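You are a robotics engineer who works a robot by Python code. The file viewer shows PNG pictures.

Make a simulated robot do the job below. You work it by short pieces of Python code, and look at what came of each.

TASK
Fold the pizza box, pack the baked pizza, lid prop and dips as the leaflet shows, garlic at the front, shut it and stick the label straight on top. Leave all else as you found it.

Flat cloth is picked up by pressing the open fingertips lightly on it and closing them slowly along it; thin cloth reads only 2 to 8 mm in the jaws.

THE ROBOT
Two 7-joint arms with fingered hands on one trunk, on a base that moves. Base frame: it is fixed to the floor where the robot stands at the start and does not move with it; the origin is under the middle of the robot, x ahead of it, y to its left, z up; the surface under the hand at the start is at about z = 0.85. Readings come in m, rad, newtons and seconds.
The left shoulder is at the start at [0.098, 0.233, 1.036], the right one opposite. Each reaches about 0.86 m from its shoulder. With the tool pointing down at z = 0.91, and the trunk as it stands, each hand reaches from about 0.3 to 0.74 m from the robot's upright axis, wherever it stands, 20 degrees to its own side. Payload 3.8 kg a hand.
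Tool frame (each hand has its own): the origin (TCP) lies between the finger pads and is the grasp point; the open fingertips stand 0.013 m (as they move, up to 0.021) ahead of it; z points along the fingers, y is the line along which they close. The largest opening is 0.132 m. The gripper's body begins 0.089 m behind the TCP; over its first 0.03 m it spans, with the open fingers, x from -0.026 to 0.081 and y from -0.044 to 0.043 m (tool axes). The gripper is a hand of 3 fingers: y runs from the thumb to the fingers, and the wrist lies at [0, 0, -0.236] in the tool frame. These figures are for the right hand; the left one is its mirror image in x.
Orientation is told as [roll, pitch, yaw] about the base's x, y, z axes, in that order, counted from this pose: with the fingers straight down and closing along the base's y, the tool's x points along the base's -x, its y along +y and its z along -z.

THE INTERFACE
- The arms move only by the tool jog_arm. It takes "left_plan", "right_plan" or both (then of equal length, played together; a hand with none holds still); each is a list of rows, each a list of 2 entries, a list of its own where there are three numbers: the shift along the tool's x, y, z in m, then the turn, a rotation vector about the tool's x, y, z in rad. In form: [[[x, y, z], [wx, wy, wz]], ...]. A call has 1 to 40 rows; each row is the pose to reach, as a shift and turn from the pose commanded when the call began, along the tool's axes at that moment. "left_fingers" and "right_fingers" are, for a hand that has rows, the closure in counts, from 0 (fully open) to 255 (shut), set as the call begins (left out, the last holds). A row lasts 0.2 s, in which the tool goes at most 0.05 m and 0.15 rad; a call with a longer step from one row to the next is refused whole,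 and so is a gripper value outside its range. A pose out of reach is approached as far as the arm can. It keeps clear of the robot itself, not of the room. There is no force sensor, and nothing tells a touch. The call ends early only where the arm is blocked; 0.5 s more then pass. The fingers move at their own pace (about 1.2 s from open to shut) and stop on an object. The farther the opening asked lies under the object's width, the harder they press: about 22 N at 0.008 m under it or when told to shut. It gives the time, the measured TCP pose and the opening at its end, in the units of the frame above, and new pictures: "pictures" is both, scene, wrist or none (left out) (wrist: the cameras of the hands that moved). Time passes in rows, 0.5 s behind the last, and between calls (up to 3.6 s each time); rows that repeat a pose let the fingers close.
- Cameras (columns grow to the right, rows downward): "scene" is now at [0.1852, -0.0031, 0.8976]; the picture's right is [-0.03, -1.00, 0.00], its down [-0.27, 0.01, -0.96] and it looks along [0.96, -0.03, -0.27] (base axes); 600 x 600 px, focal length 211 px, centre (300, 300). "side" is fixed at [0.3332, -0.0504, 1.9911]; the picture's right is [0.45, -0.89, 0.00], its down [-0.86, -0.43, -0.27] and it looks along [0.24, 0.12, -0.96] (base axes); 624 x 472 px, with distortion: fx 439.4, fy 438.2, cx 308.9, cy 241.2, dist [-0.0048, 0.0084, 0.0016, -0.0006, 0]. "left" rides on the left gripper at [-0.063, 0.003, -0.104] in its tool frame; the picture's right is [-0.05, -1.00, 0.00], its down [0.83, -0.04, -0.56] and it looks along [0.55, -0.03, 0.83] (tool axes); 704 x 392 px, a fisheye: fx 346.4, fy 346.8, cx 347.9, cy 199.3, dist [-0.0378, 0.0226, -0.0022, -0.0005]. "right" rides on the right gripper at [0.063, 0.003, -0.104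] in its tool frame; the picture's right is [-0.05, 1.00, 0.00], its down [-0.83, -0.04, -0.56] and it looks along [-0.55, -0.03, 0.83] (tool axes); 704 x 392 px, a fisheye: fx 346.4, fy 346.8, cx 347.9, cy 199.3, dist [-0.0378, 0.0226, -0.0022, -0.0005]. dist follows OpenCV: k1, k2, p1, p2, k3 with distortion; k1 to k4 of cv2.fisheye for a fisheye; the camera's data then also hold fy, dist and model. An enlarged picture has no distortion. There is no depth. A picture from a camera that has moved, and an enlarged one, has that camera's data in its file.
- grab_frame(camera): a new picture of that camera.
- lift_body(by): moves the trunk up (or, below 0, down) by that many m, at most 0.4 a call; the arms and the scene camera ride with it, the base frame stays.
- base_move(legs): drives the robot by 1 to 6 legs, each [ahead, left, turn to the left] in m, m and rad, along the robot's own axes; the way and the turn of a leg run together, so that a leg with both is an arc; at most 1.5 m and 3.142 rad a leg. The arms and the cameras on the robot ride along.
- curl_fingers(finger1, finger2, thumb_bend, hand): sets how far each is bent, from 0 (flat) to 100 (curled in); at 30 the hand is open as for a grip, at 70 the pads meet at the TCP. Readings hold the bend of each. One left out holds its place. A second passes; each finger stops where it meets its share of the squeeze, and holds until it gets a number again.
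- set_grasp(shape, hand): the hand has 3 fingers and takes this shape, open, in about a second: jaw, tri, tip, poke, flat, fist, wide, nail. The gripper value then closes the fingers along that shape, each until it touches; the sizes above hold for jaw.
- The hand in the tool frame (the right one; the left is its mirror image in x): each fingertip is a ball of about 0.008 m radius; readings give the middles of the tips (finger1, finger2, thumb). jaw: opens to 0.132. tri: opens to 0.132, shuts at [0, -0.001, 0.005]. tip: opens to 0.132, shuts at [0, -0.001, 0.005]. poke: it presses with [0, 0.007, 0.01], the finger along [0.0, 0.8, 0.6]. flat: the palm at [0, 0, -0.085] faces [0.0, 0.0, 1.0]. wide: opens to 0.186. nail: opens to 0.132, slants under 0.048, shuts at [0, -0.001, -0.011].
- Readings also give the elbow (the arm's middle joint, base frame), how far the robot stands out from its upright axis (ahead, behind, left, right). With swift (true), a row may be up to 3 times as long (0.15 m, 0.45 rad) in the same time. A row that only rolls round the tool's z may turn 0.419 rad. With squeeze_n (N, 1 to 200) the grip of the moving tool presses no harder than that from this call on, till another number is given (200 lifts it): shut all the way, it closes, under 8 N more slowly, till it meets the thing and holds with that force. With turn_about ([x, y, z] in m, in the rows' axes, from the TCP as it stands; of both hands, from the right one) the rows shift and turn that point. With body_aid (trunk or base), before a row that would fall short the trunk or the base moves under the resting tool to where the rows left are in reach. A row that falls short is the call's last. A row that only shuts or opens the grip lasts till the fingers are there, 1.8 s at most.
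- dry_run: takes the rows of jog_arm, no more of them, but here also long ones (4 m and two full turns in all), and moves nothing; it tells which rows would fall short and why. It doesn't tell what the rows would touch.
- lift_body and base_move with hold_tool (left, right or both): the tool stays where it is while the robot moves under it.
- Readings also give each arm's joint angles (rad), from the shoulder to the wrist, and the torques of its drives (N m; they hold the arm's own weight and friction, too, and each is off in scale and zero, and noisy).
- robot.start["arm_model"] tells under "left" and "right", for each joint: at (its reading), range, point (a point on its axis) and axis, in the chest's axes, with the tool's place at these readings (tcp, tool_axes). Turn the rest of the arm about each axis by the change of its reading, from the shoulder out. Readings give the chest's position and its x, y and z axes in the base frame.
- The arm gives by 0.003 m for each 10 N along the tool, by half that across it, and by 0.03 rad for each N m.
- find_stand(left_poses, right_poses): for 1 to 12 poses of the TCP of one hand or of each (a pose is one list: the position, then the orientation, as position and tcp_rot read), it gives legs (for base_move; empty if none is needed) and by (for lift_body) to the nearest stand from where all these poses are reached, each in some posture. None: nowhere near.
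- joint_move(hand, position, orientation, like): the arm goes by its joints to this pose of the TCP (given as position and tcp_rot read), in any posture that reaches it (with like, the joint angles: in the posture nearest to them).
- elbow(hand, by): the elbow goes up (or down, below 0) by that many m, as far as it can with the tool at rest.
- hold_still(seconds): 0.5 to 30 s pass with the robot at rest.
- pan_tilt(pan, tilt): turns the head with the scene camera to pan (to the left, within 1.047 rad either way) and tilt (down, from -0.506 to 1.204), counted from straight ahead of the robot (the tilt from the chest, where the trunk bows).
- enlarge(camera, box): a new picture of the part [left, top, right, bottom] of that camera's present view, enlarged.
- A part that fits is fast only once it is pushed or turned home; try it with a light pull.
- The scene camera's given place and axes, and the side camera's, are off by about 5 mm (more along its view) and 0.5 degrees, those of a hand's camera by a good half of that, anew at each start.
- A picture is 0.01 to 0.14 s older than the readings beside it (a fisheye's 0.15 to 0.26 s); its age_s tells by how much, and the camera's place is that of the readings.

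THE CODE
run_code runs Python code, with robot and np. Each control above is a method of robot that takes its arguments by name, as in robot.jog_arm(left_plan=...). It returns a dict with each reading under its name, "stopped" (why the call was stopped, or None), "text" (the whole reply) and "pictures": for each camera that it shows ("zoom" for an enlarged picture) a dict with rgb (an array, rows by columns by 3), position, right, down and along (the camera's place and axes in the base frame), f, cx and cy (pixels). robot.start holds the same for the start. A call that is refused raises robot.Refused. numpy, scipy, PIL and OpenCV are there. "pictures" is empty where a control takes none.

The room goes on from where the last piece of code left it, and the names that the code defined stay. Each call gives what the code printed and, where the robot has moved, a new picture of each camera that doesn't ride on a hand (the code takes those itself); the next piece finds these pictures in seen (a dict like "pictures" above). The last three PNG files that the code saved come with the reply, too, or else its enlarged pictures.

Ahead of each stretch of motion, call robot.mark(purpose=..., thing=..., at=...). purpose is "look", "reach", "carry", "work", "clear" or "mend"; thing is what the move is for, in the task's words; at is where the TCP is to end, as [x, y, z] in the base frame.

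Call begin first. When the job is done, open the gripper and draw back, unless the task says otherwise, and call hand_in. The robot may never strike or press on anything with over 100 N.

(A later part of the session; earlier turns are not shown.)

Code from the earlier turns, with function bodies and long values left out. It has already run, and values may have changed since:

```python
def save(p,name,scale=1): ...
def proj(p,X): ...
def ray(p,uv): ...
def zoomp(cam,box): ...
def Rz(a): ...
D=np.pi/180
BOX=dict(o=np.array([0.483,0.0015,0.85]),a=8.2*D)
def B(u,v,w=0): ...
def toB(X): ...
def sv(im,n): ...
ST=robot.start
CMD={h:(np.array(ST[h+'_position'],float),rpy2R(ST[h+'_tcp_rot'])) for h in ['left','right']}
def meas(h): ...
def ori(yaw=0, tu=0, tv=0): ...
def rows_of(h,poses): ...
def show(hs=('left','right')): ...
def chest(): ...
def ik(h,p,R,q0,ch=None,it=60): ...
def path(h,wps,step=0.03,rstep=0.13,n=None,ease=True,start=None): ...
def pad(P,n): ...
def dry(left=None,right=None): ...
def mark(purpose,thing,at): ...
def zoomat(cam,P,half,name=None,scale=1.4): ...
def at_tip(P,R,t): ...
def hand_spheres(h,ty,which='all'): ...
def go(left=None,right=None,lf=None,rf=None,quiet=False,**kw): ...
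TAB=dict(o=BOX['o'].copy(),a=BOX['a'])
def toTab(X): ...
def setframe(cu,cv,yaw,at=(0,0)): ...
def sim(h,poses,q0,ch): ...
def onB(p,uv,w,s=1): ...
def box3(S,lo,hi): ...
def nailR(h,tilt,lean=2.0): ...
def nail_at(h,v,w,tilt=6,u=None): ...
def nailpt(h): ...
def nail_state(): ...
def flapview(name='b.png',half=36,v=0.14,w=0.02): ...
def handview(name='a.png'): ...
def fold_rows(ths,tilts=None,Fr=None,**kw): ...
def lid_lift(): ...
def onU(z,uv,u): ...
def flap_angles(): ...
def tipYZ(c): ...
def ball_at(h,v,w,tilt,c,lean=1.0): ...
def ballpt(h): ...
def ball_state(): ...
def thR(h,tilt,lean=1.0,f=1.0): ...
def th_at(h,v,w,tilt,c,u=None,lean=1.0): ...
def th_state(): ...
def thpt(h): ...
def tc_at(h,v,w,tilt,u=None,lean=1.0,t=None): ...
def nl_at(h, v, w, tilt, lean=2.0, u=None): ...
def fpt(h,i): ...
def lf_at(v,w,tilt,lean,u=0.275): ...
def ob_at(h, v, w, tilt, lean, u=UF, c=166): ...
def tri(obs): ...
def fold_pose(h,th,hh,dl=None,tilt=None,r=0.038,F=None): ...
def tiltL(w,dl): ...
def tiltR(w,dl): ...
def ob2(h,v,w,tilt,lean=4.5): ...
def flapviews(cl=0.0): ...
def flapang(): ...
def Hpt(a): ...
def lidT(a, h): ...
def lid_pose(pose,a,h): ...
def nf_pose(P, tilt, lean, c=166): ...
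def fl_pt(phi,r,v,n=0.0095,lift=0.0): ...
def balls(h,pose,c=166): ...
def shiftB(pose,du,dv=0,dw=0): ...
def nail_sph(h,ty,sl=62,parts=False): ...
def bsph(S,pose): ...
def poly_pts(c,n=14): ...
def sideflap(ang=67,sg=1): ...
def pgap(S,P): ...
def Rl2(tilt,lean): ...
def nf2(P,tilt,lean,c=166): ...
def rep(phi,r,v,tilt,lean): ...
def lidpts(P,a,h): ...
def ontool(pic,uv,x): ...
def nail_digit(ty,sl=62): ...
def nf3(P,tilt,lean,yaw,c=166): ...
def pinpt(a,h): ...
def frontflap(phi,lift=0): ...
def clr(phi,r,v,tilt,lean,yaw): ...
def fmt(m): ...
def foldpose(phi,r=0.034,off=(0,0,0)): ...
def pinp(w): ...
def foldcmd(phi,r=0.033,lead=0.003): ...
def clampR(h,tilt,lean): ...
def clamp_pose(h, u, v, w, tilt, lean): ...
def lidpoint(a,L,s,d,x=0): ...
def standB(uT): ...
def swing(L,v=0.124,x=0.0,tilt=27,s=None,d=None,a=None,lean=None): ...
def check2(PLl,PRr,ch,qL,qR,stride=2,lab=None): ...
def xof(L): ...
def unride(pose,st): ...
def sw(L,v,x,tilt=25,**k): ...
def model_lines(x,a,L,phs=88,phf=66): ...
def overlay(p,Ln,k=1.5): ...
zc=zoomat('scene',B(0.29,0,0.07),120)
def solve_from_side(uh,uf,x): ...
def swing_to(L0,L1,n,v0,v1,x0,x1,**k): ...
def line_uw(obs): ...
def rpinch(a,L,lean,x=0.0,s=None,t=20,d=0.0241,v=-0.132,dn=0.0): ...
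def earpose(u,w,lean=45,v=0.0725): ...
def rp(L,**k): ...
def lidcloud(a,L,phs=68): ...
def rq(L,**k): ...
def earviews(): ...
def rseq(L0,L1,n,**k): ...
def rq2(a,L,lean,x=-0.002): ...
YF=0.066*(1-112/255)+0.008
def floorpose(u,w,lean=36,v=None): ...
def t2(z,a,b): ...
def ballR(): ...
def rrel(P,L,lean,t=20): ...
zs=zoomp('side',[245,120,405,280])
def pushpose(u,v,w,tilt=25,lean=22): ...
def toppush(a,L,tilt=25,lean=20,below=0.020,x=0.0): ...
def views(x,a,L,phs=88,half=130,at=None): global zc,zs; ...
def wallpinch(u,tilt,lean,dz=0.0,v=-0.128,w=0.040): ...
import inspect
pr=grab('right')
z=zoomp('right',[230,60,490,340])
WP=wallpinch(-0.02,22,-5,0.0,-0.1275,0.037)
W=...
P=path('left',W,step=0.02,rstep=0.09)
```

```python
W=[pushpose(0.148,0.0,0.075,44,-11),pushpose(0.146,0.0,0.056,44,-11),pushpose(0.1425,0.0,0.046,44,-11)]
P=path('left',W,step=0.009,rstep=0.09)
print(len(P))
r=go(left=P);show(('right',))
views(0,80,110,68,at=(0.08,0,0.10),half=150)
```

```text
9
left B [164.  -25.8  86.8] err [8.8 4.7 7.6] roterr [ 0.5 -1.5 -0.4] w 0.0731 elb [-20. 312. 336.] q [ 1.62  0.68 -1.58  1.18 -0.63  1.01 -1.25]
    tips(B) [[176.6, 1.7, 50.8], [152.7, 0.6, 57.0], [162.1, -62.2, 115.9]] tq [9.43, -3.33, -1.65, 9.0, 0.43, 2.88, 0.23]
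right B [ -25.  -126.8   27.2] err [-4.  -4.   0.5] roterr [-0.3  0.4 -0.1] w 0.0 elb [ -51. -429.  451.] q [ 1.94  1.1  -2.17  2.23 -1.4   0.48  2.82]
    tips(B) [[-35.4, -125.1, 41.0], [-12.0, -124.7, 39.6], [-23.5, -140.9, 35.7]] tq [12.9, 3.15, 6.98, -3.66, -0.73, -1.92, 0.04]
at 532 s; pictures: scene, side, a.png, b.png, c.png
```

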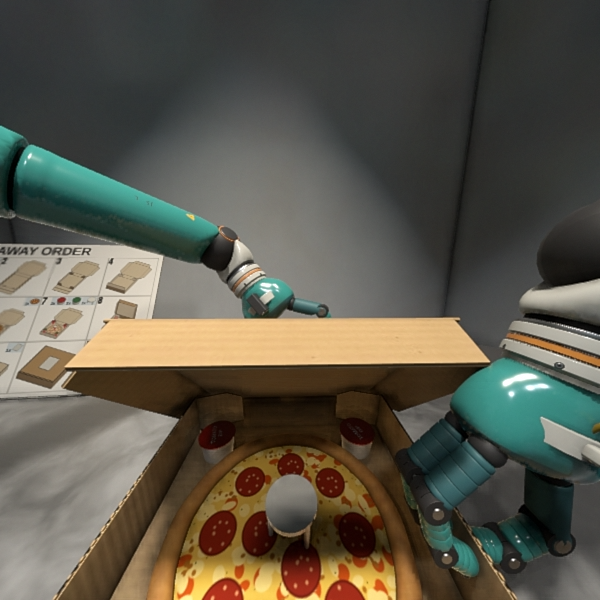

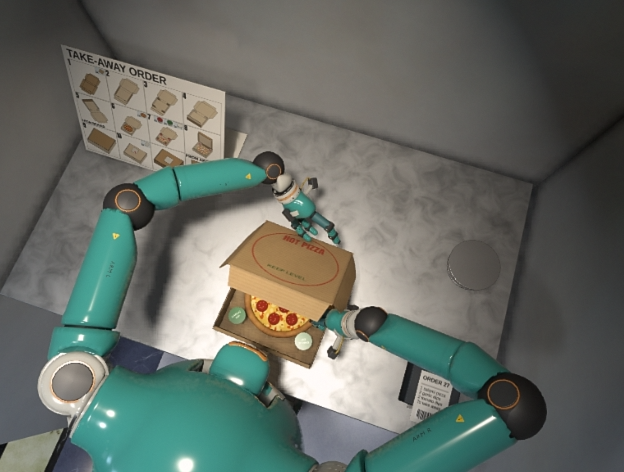

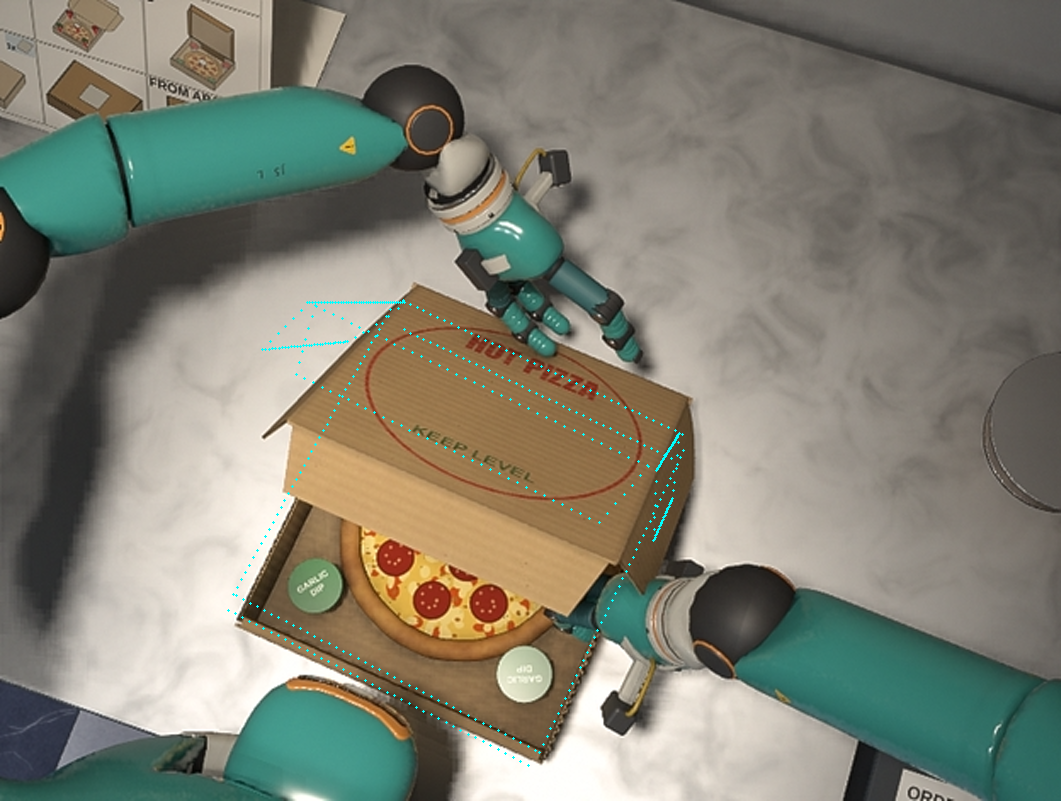

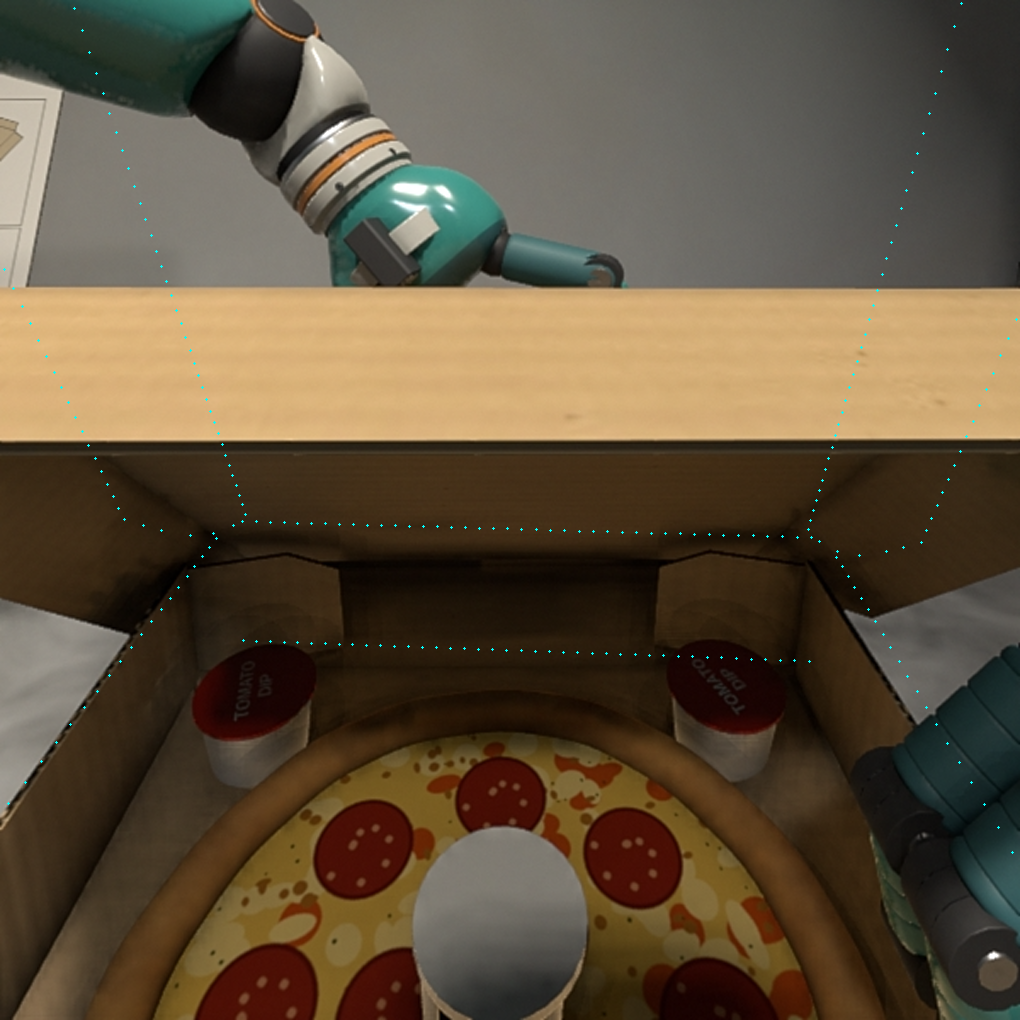

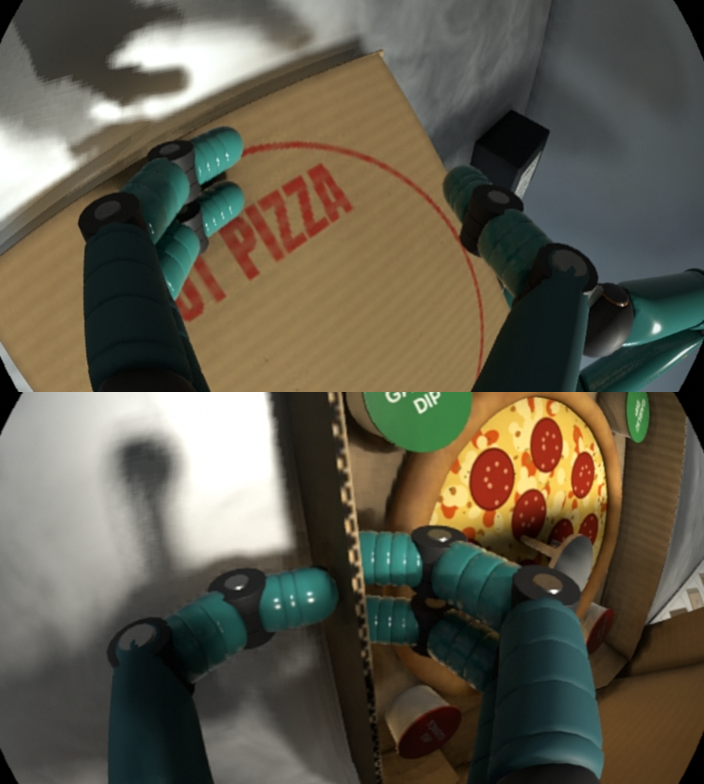

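```python
views(-0.006,40,143,66,at=(0.05,0,0.08),half=230)
```

```text
at 532 s; pictures: a.png, b.png, c.png
```

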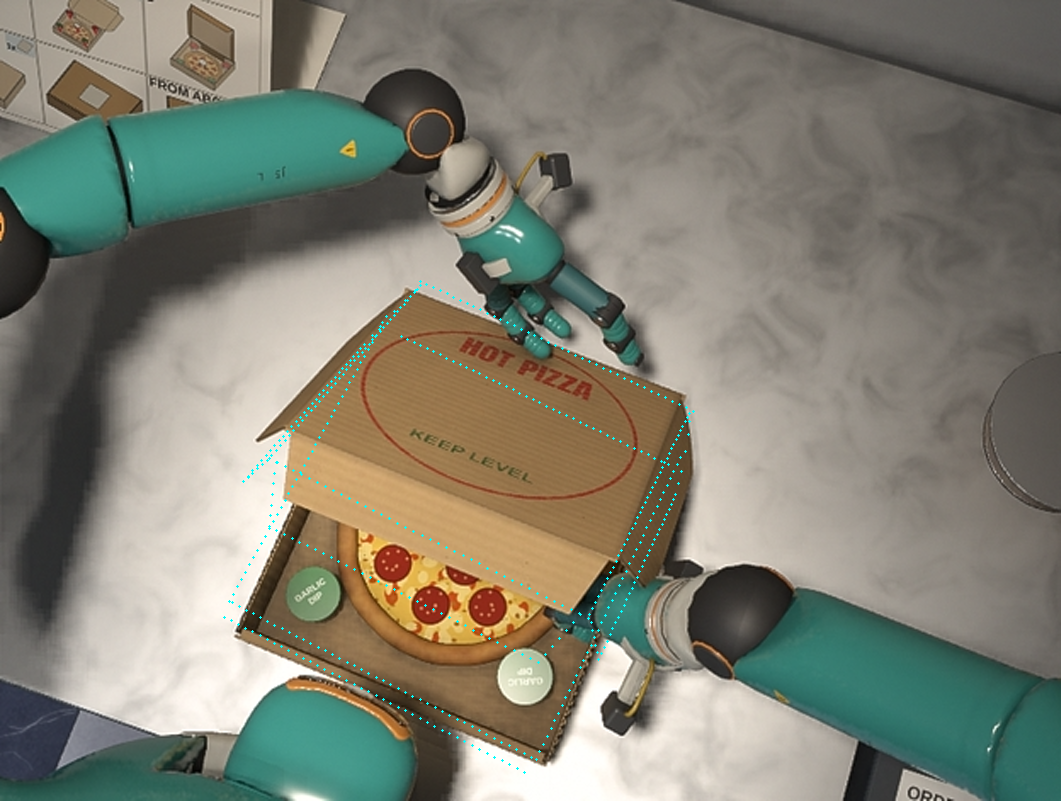

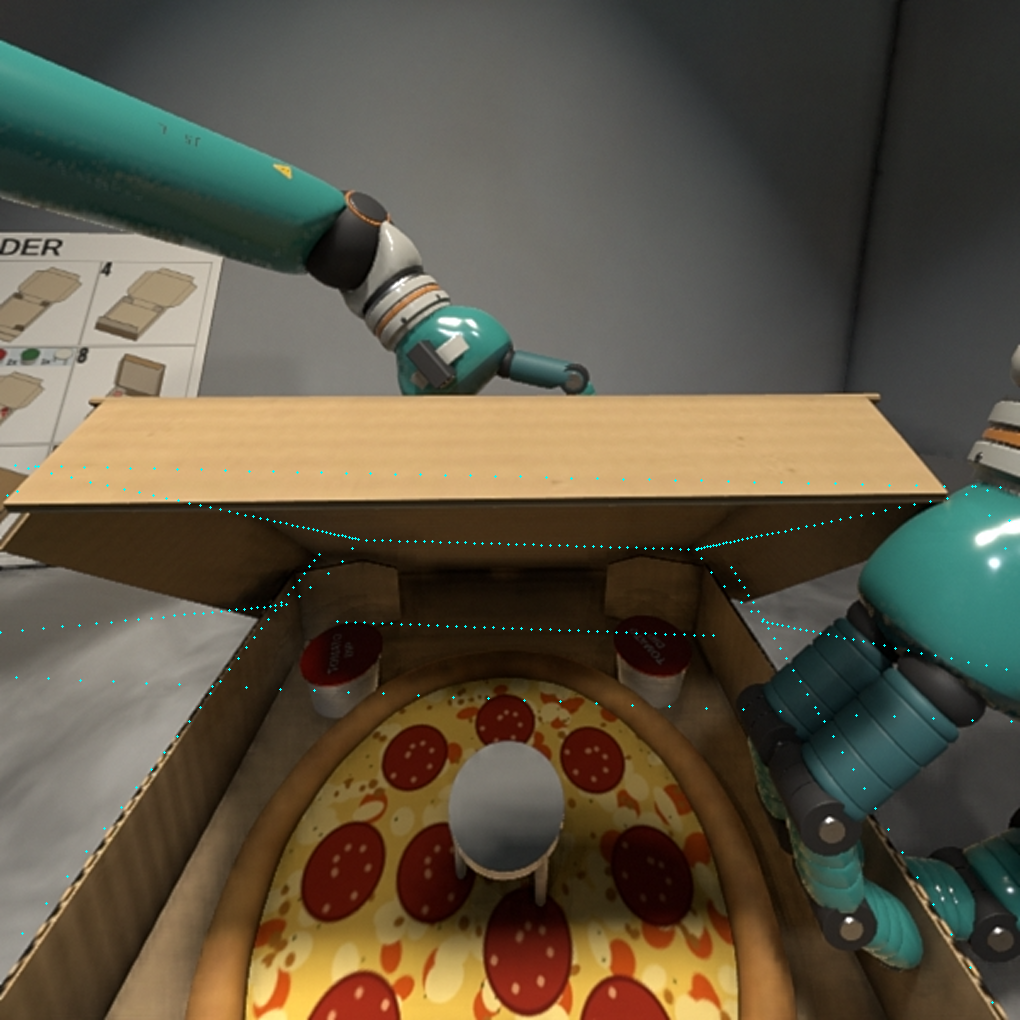

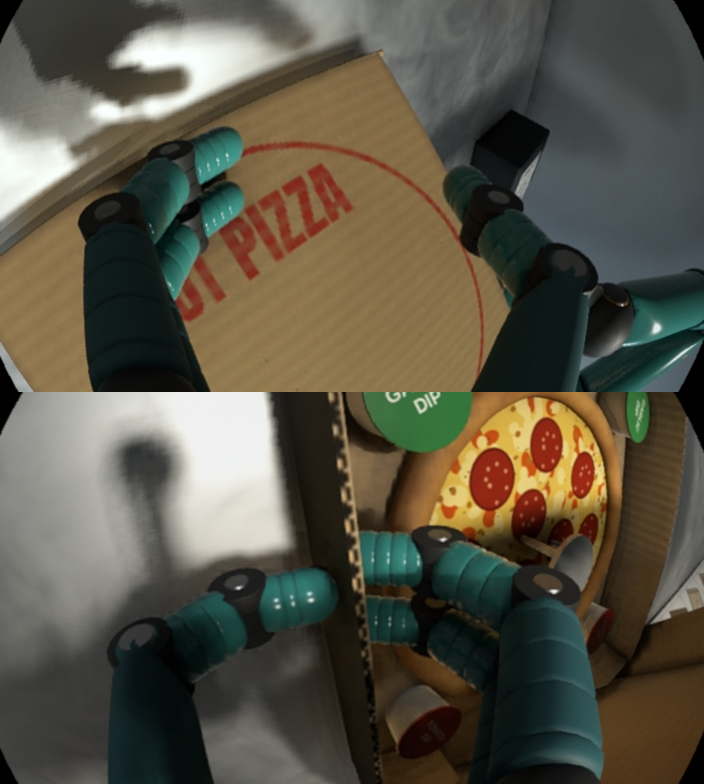

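```python
W=[pushpose(0.160,0.002,0.053,44,-11),pushpose(0.176,0.002,0.053,44,-11)]
P=path('left',W,n=9)
mark('mend','pizza box lid (let it rise off the walls)',W[-1][0])
r=go(left=P);show(('right',))
views(-0.006,32,90,66,at=(0.08,0,0.10),half=170)
```

```text
left B [188.9 -27.6  86.6] err [0.1 1.  0.4] roterr [ 0.   0.  -0.1] w 0.0738 elb [-14. 284. 328.] q [ 1.6   0.59 -1.55  0.97 -0.61  1.13 -1.3 ]
    tips(B) [[200.4, -0.3, 50.1], [176.1, 2.5, 54.7], [188.0, -63.8, 116.1]] tq [19.09, 5.33, 3.82, 2.23, 0.28, 0.05, -0.19]
right B [ -21.4 -123.8   27.3] err [-0.4 -1.   0.6] roterr [-0.3 -0.   0.2] w 0.0 elb [ -48. -428.  448.] q [ 1.95  1.09 -2.17  2.23 -1.4   0.48  2.83]
    tips(B) [[-32.5, -123.0, 40.6], [-9.1, -121.0, 38.2], [-19.9, -138.0, 34.5]] tq [12.09, 2.32, 5.81, -0.95, 0.13, -0.92, 0.18]
at 534 s; pictures: scene, side, a.png, b.png, c.png
```

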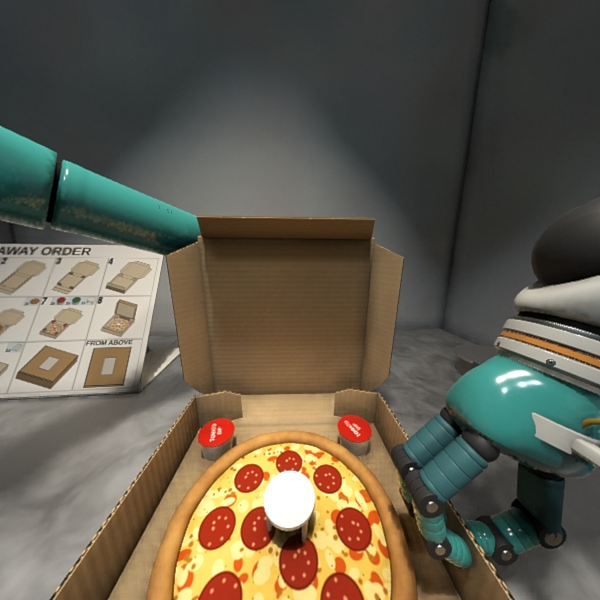

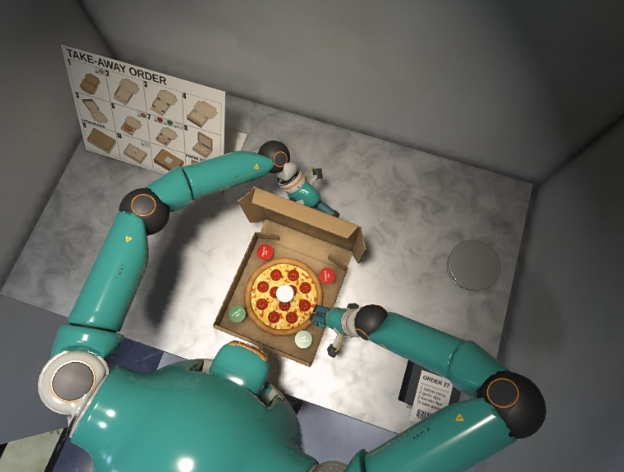

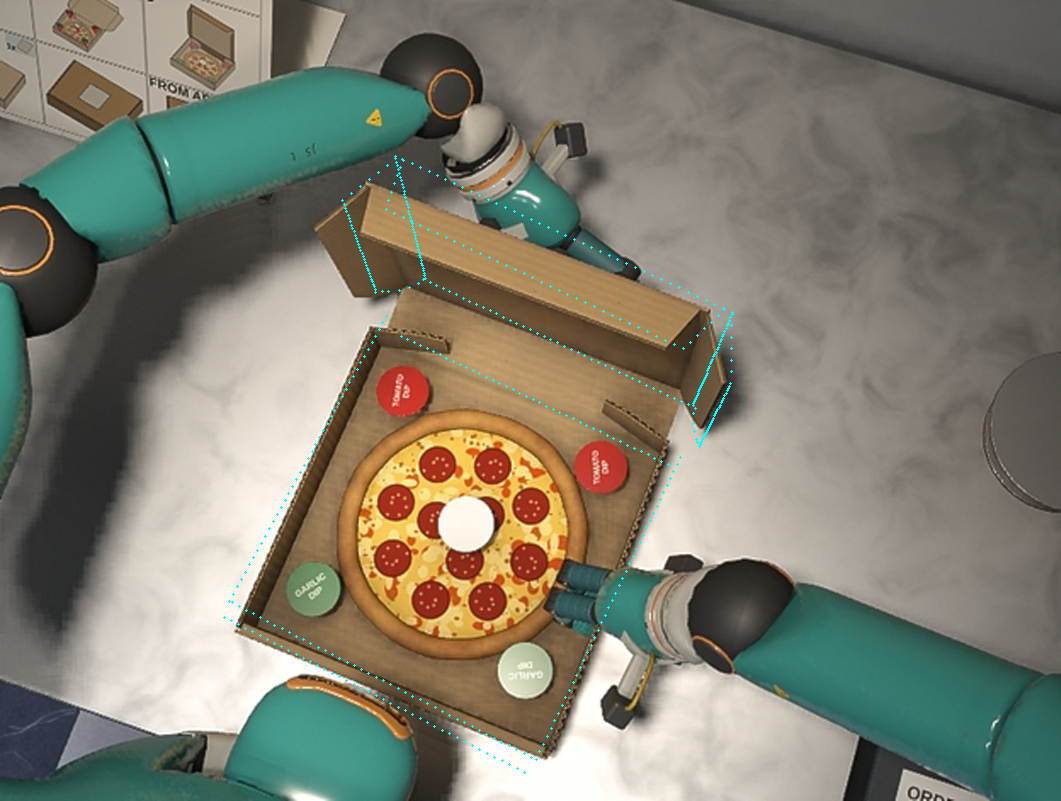

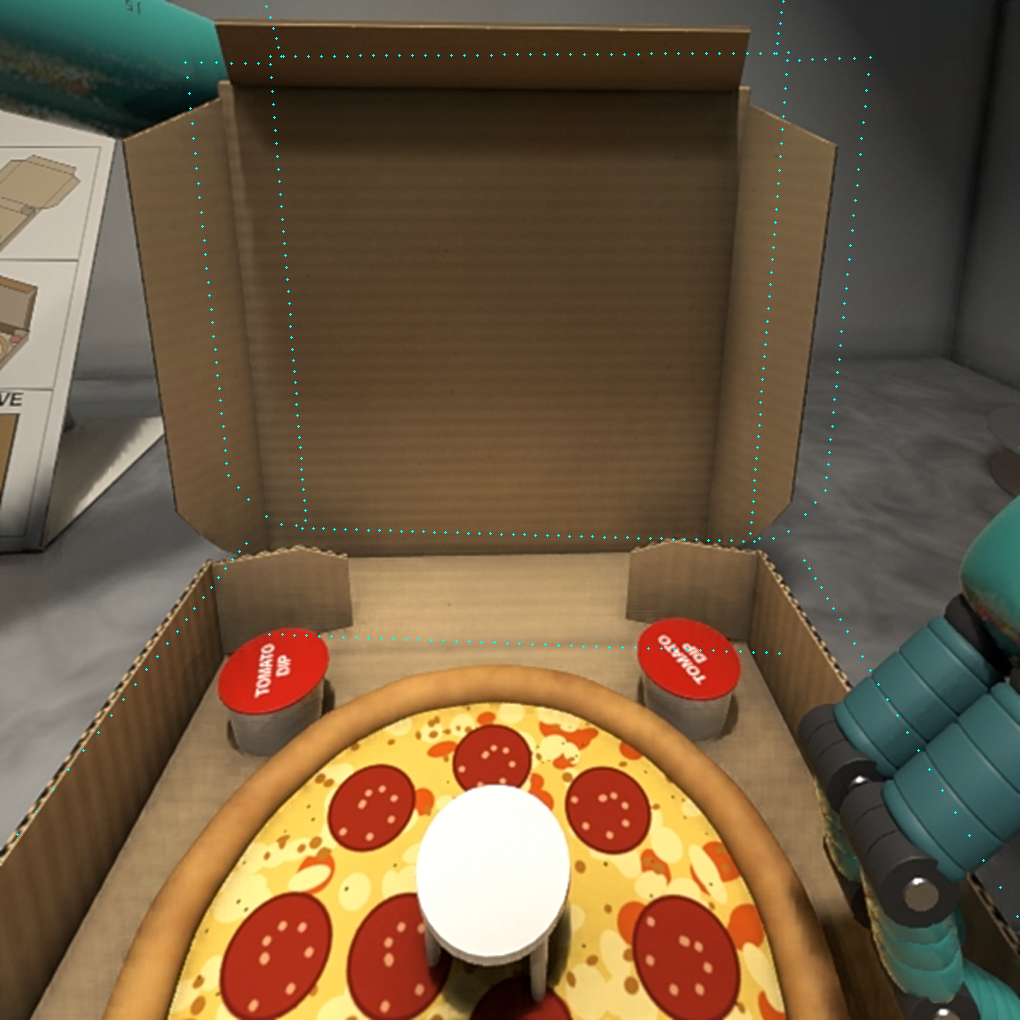

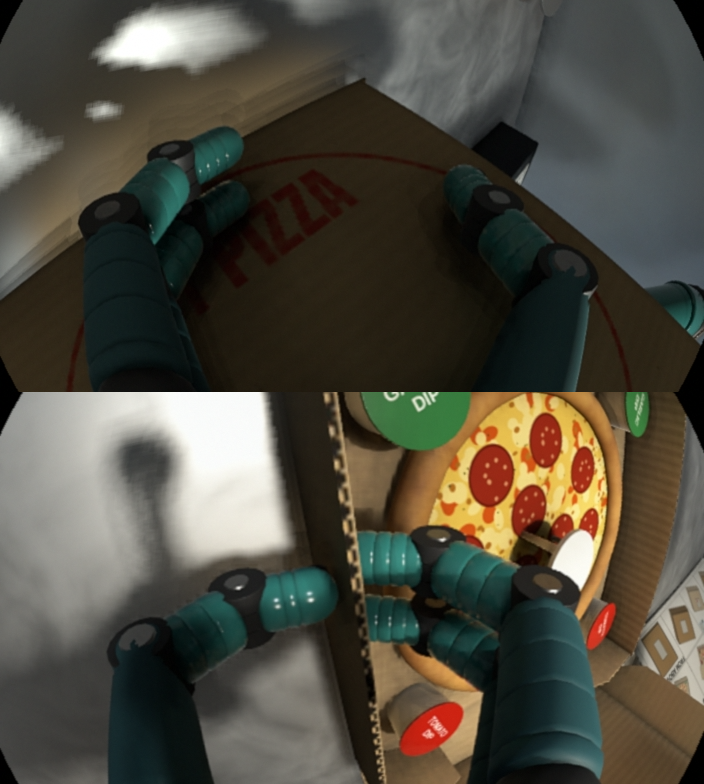

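```python
from scipy.optimize import least_squares
def boxpts(prm):
    ou,ov,yw,a,L,pl,pr_,pf=prm
    C=np.array([0.129,0.002]);H=C+0.054*np.array([np.cos(a*D),np.sin(a*D)]);e=np.array([np.cos(L*D),np.sin(L*D)]);n=np.array([-e[1],e[0]])
    F=H+0.2525*e;Tp=F+0.0455*(e*np.cos(pf*D)+n*np.sin(pf*D))
    o={}
    for sg,nm,ph in ((1,'l',pl),(-1,'r',pr_)):
        o['rim'+nm]=(-0.138,sg*0.1295,0.058);o['wall'+nm]=(0.126,sg*0.128,0.054)
        o['H'+nm]=(H[0],sg*0.125,H[1]);o['F'+nm]=(F[0],sg*0.1225,F[1]);o['T'+nm]=(Tp[0],sg*0.105,Tp[1])
        for k,s in (('far',0.236),('near',0.055)):
            q=H+s*e+0.045*np.sin(ph*D)*n;o[k+nm]=(q[0],sg*(0.1225+0.045*np.cos(ph*D)),q[1])
    c,s=np.cos(yw*D),np.sin(yw*D)
    return {k:B(ou+c*p[0]-s*p[1],ov+s*p[0]+c*p[1],p[2]) for k,p in o.items()}
def fitbox(obs,p0,sc=1.7,verbose=True):
    def res(x):
        P=boxpts(x[:8]);r=[]
        for (pic,pts,isscene) in obs:
            for k,uv in pts.items():
                r+=list(proj(pic,P[k])[0]*sc+(x[8:10] if isscene else 0)-np.array(uv))
        r+=list((x[:8]-np.array(p0))/np.array([.02,.02,10,30,30,30,30,30]));r+=list(x[8:10]/10)
        return np.array(r)
    s=least_squares(res,np.r_[p0,0,0],loss='soft_l1',f_scale=3,x_scale=[.001,.001,1,1,1,1,1,1,3,3])
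    if verbose: print('ou,ov,yaw,a,L,phl,phr,phf',s.x[:2].round(4),s.x[2:8].round(1),'bias',s.x[8:].round(1),'rms %.1f'%np.sqrt(np.mean(s.fun[:-10]**2)))
    return s
o1={'riml':(238,628),'rimr':(547,757),'walll':(372,328),'wallr':(668,446),'Hl':(408,287),'Fl':(369,183),'Fr':(710,311),'farl':(316,230),'farr':(727,385),'nearl':(355,296),'nearr':(703,428),'Tl':(361,235),'Tr':(668,348)}
o2={'walll':(212,563),'wallr':(760,552),'Fl':(220,82),'Fr':(750,88),'farl':(124,141),'farr':(836,146),'nearl':(177,511),'nearr':(792,499),'Tl':(216,21),'Tr':(750,27)}
s=fitbox([(zs,o1,0),(zc,o2,1)],[-0.006,0,3,25,90,60,60,66]);print(s.fun.round(0))
```

```text
ou,ov,yaw,a,L,phl,phr,phf [-0.007  -0.0016] [ 4.7 14.5 93.5 55.9 54.8 59.4] bias [-9.2  2.1] rms 4.3
[ -6.   5.   2.   7.   1.  -1.   2.  -5.  -0.  -4.  -1.  -0.   1.   1.  -1.  -3.  -0.  -3.   1.   0.  -1.   1.   2.  -2.  -0.   1.   1.  -2.   1.  -2.  -1.   6.  -1.   1.  -3. -14.   4. -18.   4.   5.  -1.   5.  -1.   2.  -0.  -1.  -0.  -0.   0.
  -0.   0.  -0.  -0.  -0.  -1.   0.]
at 534 s; pictures: none, as the robot has not moved
```

```python
z1=zoomat('scene',B(0.13,0.10,0.03),42);z2=zoomat('scene',B(0.13,-0.09,0.03),42)
sv(np.hstack([z1['rgb'],z2['rgb']]),'a.png')
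z3=zoomp('side',[255,195,365,285]);save(z3,'b.png',1.5)
z4=zoomp('left',[0,0,420,300]);save(z4,'c.png',1.3)
print(z1['rgb'].shape,z3['rgb'].shape,z4['rgb'].shape)
```

```text
(600, 600, 3) (471, 624, 3) (704, 704, 3)
at 534 s; pictures: a.png, b.png, c.png
```

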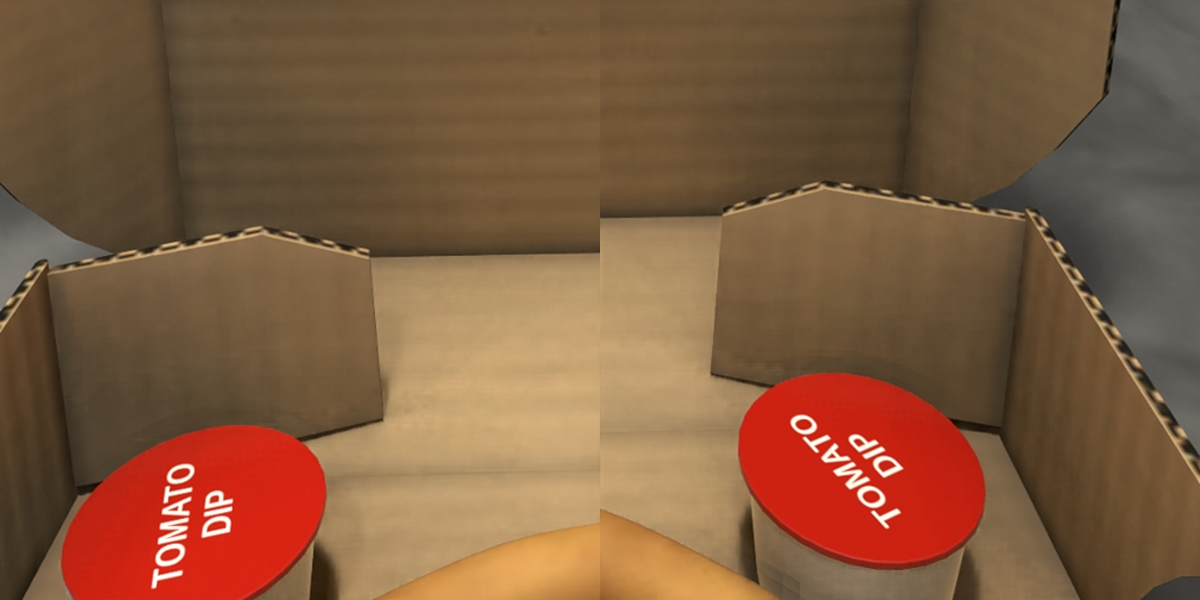

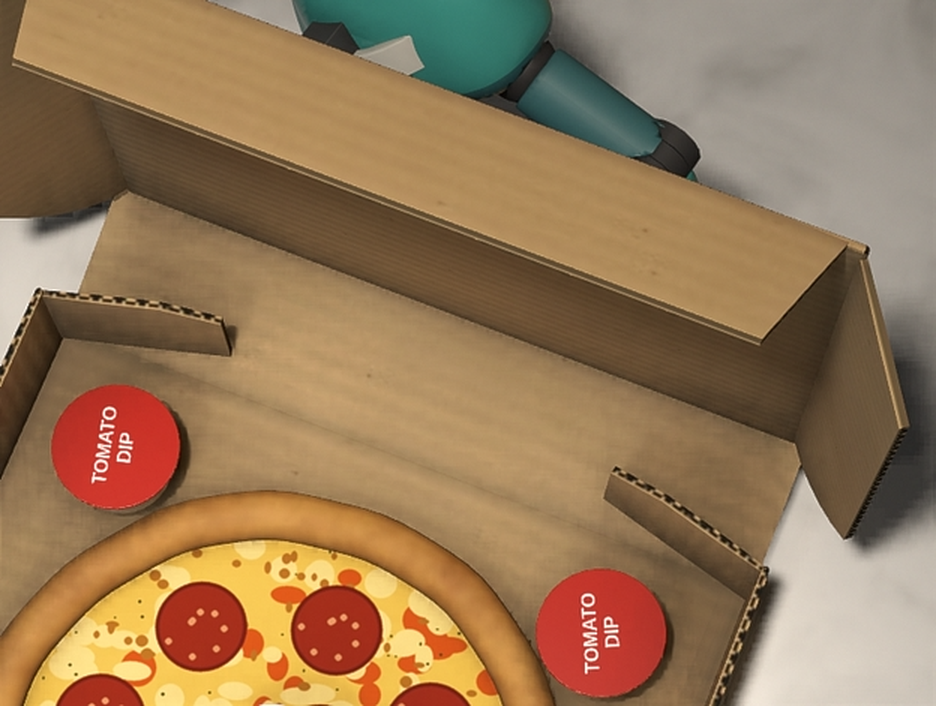

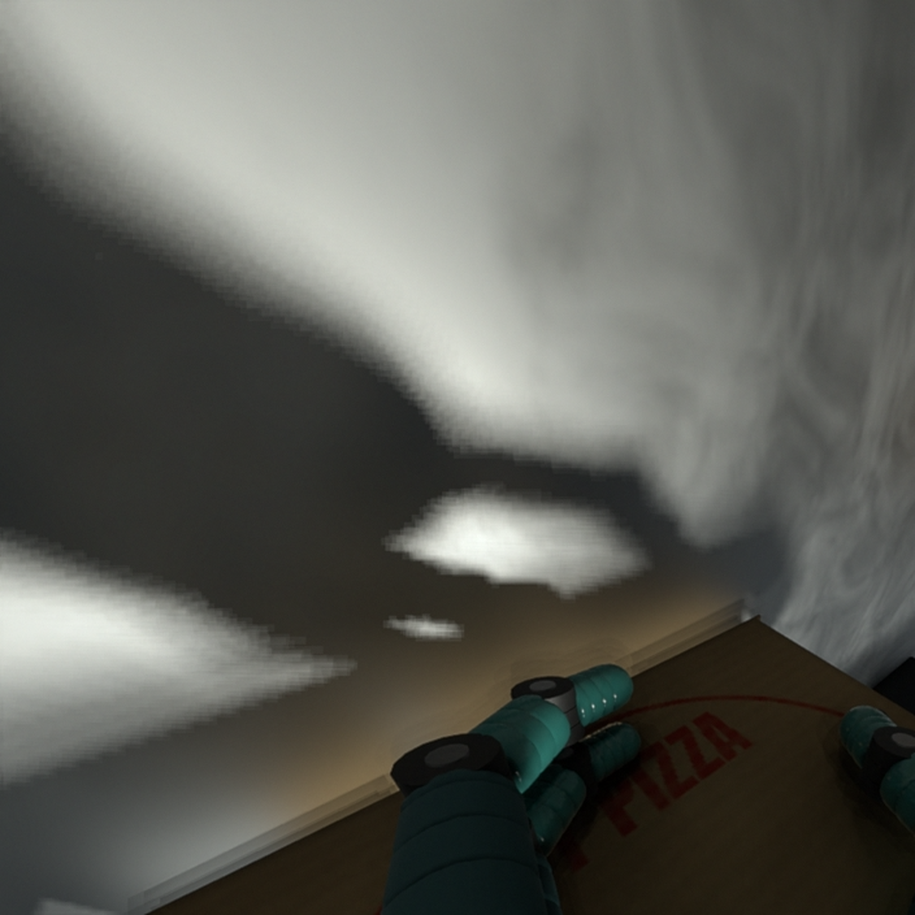

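```python
def tri2(obs):
    A=np.zeros((3,3));b=np.zeros(3)
    for p,uv in obs:
        d=ray(p,np.array(uv,float));d=d/np.linalg.norm(d);M=np.eye(3)-np.outer(d,d);A+=M;b+=M@p['position']
    return np.linalg.solve(A,b)
# update frame
o=toTab(B(-0.007,-0.0016,0));yaw_old=(BOX['a']-TAB['a'])/D
setframe(o[0],o[1],yaw_old+4.7);print(o,yaw_old+4.7)
print('H right',toB(tri2([(z3,np.array((799,445))/1.5),(z4,np.array((757,617))/1.3)])).round(4))
for nm,p,uv in [('crease',z1,(500,473)),('crease',z2,(60,432))]: print(nm,onB(p,uv,0.003).round(4))
for p,uv in [(z1,(500,256)),(z2,(60,217))]:
    for w in (0.010,0.015,0.02): print('H',w,onB(p,uv,w).round(4))
for uv in [(128,192),(797,445)]:
    for w in (0.010,0.02): print('Hs',onB(z3,uv,w,1.5).round(4))
for uv in [(200,392),(560,520)]: print('crease side',onB(z3,uv,0.003,1.5).round(4))
for uv in [(40,292),(225,320),(765,570),(617,470)]: print('ear side',onB(z3,uv,0.05,1.5).round(4))
print(toB(meas('left')[0]).round(4), [toB(np.array(t)).round(4) for t in ST['left_fingertips']] if not isinstance(ST['left_fingertips'],dict) else ST['left_fingertips'])
```

```text
[-0.01562476  0.08543367  0.        ] -3.0999999999999996
H right [ 0.178  -0.122   0.0165]
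crease [0.1269 0.0475 0.003 ]
crease [ 0.1268 -0.0505  0.003 ]
H 0.01 [0.1861 0.0564 0.01  ]
H 0.015 [0.1791 0.0552 0.015 ]
H 0.02 [0.1721 0.0539 0.02  ]
H 0.01 [ 0.1862 -0.0596  0.01  ]
H 0.015 [ 0.1791 -0.0584  0.015 ]
H 0.02 [ 0.1721 -0.0572  0.02  ]
Hs [0.1795 0.1251 0.01  ]
Hs [0.1768 0.1229 0.02  ]
Hs [ 0.1801 -0.1219  0.01  ]
Hs [ 0.1773 -0.1219  0.02  ]
crease side [0.124  0.0751 0.003 ]
crease side [ 0.1276 -0.0561  0.003 ]
ear side [0.1255 0.1297 0.05  ]
ear side [0.1392 0.0688 0.05  ]
ear side [ 0.1258 -0.1267  0.05  ]
ear side [ 0.1393 -0.0701  0.05  ]
[ 0.1931 -0.042   0.0866] [array([-0.4696,  0.0029, -0.845 ]), array([-0.445 , -0.0005, -0.8455]), array([-0.465 , -0.0893, -0.846 ])]
at 534 s; pictures: none, as the robot has not moved
```

```python
import linecache
ks=sorted([k for k in linecache.cache if k.startswith('code')],key=lambda s:int(s[4:]))
idx=[i for i,k in enumerate(ks) if 'curl_fingers' in ''.join(linecache.cache[k][2]) and int(k[4:])<360]
print([ks[i] for i in idx])
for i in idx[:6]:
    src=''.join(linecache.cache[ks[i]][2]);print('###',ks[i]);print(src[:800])
for c,e in (((116,447),(180,447)),((601,632),(666,632))):
    a_=onB(z3,c,0.031,1.5);print('dip',a_.round(4),np.linalg.norm(onB(z3,e,0.031,1.5)-a_).round(4))
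print(ST['left_bend'],ST['right_bend'])
```

```text
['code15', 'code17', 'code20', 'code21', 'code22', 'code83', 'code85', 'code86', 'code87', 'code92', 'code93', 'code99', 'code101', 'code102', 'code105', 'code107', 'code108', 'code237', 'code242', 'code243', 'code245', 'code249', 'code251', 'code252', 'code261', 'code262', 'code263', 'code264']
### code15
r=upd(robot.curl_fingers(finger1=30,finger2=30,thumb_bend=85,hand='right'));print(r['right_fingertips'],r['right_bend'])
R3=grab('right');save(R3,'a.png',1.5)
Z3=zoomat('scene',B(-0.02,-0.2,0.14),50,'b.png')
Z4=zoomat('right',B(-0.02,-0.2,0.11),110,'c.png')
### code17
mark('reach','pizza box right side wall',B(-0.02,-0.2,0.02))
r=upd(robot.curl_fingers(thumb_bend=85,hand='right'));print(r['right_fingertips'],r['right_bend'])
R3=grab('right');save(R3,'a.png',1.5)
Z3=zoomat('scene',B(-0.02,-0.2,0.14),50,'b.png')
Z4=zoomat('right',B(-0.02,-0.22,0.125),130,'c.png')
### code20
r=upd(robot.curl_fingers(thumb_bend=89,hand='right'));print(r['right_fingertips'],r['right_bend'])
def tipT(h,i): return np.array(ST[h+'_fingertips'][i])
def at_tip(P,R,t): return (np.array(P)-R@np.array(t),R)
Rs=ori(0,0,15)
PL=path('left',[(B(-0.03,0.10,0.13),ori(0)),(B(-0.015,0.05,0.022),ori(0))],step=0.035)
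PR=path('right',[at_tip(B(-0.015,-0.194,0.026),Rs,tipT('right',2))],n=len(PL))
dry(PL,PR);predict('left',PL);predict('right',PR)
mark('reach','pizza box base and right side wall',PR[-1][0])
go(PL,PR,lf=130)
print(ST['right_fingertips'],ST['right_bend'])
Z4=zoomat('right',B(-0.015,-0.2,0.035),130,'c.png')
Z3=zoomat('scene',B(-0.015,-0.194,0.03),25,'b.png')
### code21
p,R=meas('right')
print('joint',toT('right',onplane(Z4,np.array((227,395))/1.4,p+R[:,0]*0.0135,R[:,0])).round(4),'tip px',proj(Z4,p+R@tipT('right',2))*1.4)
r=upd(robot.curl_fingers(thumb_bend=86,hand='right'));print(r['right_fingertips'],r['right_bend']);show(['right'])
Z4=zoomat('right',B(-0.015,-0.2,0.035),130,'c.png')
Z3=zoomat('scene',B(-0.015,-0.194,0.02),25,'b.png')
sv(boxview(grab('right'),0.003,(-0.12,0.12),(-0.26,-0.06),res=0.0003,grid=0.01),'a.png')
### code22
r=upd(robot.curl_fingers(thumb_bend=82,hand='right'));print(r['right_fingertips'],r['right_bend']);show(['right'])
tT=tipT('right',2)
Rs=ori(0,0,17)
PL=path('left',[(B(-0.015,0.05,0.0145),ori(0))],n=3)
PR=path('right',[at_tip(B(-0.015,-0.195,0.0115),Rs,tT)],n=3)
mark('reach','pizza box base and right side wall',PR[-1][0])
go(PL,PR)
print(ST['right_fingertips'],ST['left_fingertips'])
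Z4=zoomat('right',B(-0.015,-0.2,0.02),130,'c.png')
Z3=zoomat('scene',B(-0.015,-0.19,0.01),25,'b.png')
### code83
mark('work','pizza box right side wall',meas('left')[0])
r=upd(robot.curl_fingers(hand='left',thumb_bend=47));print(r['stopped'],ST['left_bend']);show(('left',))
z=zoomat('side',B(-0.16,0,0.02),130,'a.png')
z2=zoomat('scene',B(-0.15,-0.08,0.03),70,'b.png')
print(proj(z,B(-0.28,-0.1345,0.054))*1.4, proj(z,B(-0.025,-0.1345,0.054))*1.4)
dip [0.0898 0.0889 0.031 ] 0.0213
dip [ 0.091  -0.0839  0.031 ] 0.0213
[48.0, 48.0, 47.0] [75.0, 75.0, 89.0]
at 534 s; pictures: none, as the robot has not moved
```

```python
ch=chest();qL=np.array(ST['left_joint angles']);qR=np.array(ST['right_joint angles'])
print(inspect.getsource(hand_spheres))
def vpose(u,w,lam=18,v=0.0,yw=4.6):
    # right hand open; rear finger's ball (x=-0.012) at (u, v+0.074, w), thumb level with it
    R=ori(0,lam,0)@Rz(yw*D);p=at_tip(B(u,v+0.0745,w),R,[-0.012,0.074,0.005]);return p
for yw in (4.6,-4.6):
    e=vpose(0.131,0.024,18,0,yw);print(yw,[toB(e[0]+e[1]@np.array(t)).round(4) for t in ([-0.012,0.074,0.005],[0,-0.075,0.004],[0.012,0.04,0.012])])
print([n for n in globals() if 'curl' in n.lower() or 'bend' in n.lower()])
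```

```text
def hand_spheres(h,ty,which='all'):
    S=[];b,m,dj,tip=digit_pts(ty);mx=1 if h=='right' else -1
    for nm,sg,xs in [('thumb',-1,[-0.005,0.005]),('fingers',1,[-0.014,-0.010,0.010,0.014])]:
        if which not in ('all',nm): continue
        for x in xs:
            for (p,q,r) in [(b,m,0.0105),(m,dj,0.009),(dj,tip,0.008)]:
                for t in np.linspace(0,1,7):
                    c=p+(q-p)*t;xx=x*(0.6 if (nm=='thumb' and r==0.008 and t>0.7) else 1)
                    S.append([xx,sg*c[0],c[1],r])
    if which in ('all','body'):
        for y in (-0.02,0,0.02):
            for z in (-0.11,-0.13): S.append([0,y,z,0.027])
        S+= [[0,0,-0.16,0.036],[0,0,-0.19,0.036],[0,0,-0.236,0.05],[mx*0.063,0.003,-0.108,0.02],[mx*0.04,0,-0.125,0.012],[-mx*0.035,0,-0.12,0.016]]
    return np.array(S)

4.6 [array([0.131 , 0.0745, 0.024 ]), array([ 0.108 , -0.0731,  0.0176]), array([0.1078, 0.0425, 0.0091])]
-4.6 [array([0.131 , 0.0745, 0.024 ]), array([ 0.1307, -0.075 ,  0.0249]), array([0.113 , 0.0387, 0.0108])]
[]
at 534 s; pictures: none, as the robot has not moved
```

```python
def vpose(u,w,lam=18,v=0.0,yw=-4.6):
    R=ori(0,lam,0)@Rz(yw*D);return at_tip(B(u,v+0.0748,w),R,[-0.012,0.074,0.005])
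cur=CMD['right']
hov=vpose(0.143,0.074,18)
mid=(B(0.04,-0.075,0.098),ori(2,9,10))
PRr=[cur]*2+path('right',[shiftB(cur,0.002,0.0,0.036),mid,hov],step=0.025)
PLl=[CMD['left']]*1+path('left',[pushpose(0.190,-0.006,0.050,44,-13),pushpose(0.193,-0.004,0.032,44,-14),pushpose(0.1925,-0.002,0.021,44,-14)],n=10)
PLl=pad(PLl,len(PRr));print(len(PRr))
check2(PLl,PRr,ch,qL,qR,4)
HRopen=hand_spheres('right',0.074);HLh=hand_spheres('left',YF)
for aa,LL in ((15,93),(15,82),(26,93)):
    LC=np.vstack(list(lidcloud(aa,LL,55).values()))
    print(aa,LL,'R hov %.3f'%pgap(bsph(HRopen,hov),LC),'R in %.3f'%pgap(bsph(hand_spheres('right',0.074,'body'),vpose(0.131,0.024)),LC),'L body %.3f'%pgap(bsph(hand_spheres('left',YF,'body'),PLl[-1]),LC),'L all %.3f'%pgap(bsph(HLh,PLl[-1]),LC))
print('L lowest',(bsph(HLh,PLl[-1])[:,2]-HLh[:,3]).min())
for aa in (50,70,90):
    for LL in range(85,125):
        LC=np.vstack(list(lidcloud(aa,LL,55).values()))
        if pgap(bsph(hand_spheres('right',0.074,'body'),vpose(0.131,0.024)),LC)<0: print('blocked',aa,LL);break
a=sim('right',PRr+[vpose(0.131,0.024)],qR,ch);print(a[-1][0].round(2),a[-1][2].round(3))
```

```text
14
0 R e0.000 d0.335 [-0.11 -0.33  0.45] [ 1.9  1.1 -2.2  2.2 -1.4  0.5  2.8] | L e0.000 d0.582 [0.01 0.37 0.33] [ 1.6  0.6 -1.5  1.  -0.6  1.1 -1.3] gap 0.156 body 0.103 minv -0.382 leaf 0.144
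4 R e0.000 d0.320 [-0.13 -0.33  0.48] [ 2.1  1.1 -2.1  2.3 -1.3  0.6  2.9] | L e0.000 d0.587 [0.01 0.37 0.32] [ 1.6  0.6 -1.5  0.9 -0.6  1.1 -1.3] gap 0.174 body 0.091 minv -0.379 leaf 0.132
8 R e0.000 d0.368 [-0.11 -0.16  0.57] [ 2.4  0.6 -2.4  2.1 -1.2  0.4  3. ] | L e0.000 d0.597 [0.01 0.36 0.31] [ 1.6  0.5 -1.5  0.8 -0.6  1.2 -1.3] gap 0.119 body 0.094 minv -0.210 leaf 0.123
12 R e0.000 d0.438 [-0.08 -0.09  0.53] [ 2.4  0.4 -2.3  1.8 -1.2  0.5  3. ] | L e0.000 d0.598 [0.01 0.36 0.3 ] [ 1.5  0.5 -1.5  0.8 -0.6  1.2 -1.3] gap 0.055 body 0.059 minv -0.164 leaf 0.121
13 R e0.000 d0.454 [-0.08 -0.07  0.52] [ 2.4  0.3 -2.3  1.7 -1.2  0.6  3. ] | L e0.000 d0.598 [0.01 0.36 0.3 ] [ 1.5  0.5 -1.5  0.8 -0.6  1.2 -1.3] gap 0.046 body 0.052 minv -0.159 leaf 0.121
15 93 R hov 0.013 R in 0.030 L body 0.008 L all 0.001
15 82 R hov 0.034 R in 0.062 L body -0.016 L all -0.016
26 93 R hov 0.008 R in 0.031 L body 0.012 L all 0.004
L lowest 0.00847537474996641
blocked 50 102
blocked 70 96
blocked 90 86
[ 2.41  0.11 -2.52  1.7  -1.04  0.31  2.97] [-0.089 -0.012  0.507]
at 534 s; pictures: none, as the robot has not moved
```

```python
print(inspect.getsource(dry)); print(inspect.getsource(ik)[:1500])
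print([j['range'] for j in robot.start['arm_model']['right']['joints']] if 'joints' in robot.start['arm_model']['right'] else robot.start['arm_model']['right'].keys())
print(ST["right joints allow a turn about the tool's z of"])
for lam in (18,30):
    PRr=path('right',[shiftB(cur,0.002,0.0,0.036),mid,vpose(0.143,0.074,lam),vpose(0.131,0.024,lam)],step=0.025)
    r=robot.dry_run(right_plan=rows_of('right',PRr));print(lam,r['text'][:600])
```

```text
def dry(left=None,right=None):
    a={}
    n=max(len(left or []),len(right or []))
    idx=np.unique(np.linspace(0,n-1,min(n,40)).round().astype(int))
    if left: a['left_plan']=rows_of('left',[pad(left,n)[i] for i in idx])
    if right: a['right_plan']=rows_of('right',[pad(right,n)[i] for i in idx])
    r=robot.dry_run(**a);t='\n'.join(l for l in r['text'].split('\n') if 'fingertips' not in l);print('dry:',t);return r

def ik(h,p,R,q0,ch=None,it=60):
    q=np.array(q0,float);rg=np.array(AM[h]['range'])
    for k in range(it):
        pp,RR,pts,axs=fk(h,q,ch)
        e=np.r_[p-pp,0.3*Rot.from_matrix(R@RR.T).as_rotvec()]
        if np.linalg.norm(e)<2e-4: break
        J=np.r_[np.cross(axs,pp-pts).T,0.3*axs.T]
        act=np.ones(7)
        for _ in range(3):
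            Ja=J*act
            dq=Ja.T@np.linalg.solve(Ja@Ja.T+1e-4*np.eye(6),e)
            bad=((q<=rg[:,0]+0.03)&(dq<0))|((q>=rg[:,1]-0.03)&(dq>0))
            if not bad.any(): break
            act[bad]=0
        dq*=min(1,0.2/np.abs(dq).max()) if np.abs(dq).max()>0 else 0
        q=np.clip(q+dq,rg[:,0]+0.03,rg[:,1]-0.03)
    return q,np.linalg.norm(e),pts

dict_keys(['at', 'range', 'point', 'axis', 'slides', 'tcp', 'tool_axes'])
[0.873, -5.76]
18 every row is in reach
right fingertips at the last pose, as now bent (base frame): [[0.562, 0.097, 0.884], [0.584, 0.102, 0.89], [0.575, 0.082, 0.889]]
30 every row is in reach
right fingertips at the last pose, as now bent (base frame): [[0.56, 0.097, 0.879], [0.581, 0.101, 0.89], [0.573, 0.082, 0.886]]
at 534 s; pictures: scene, side
```

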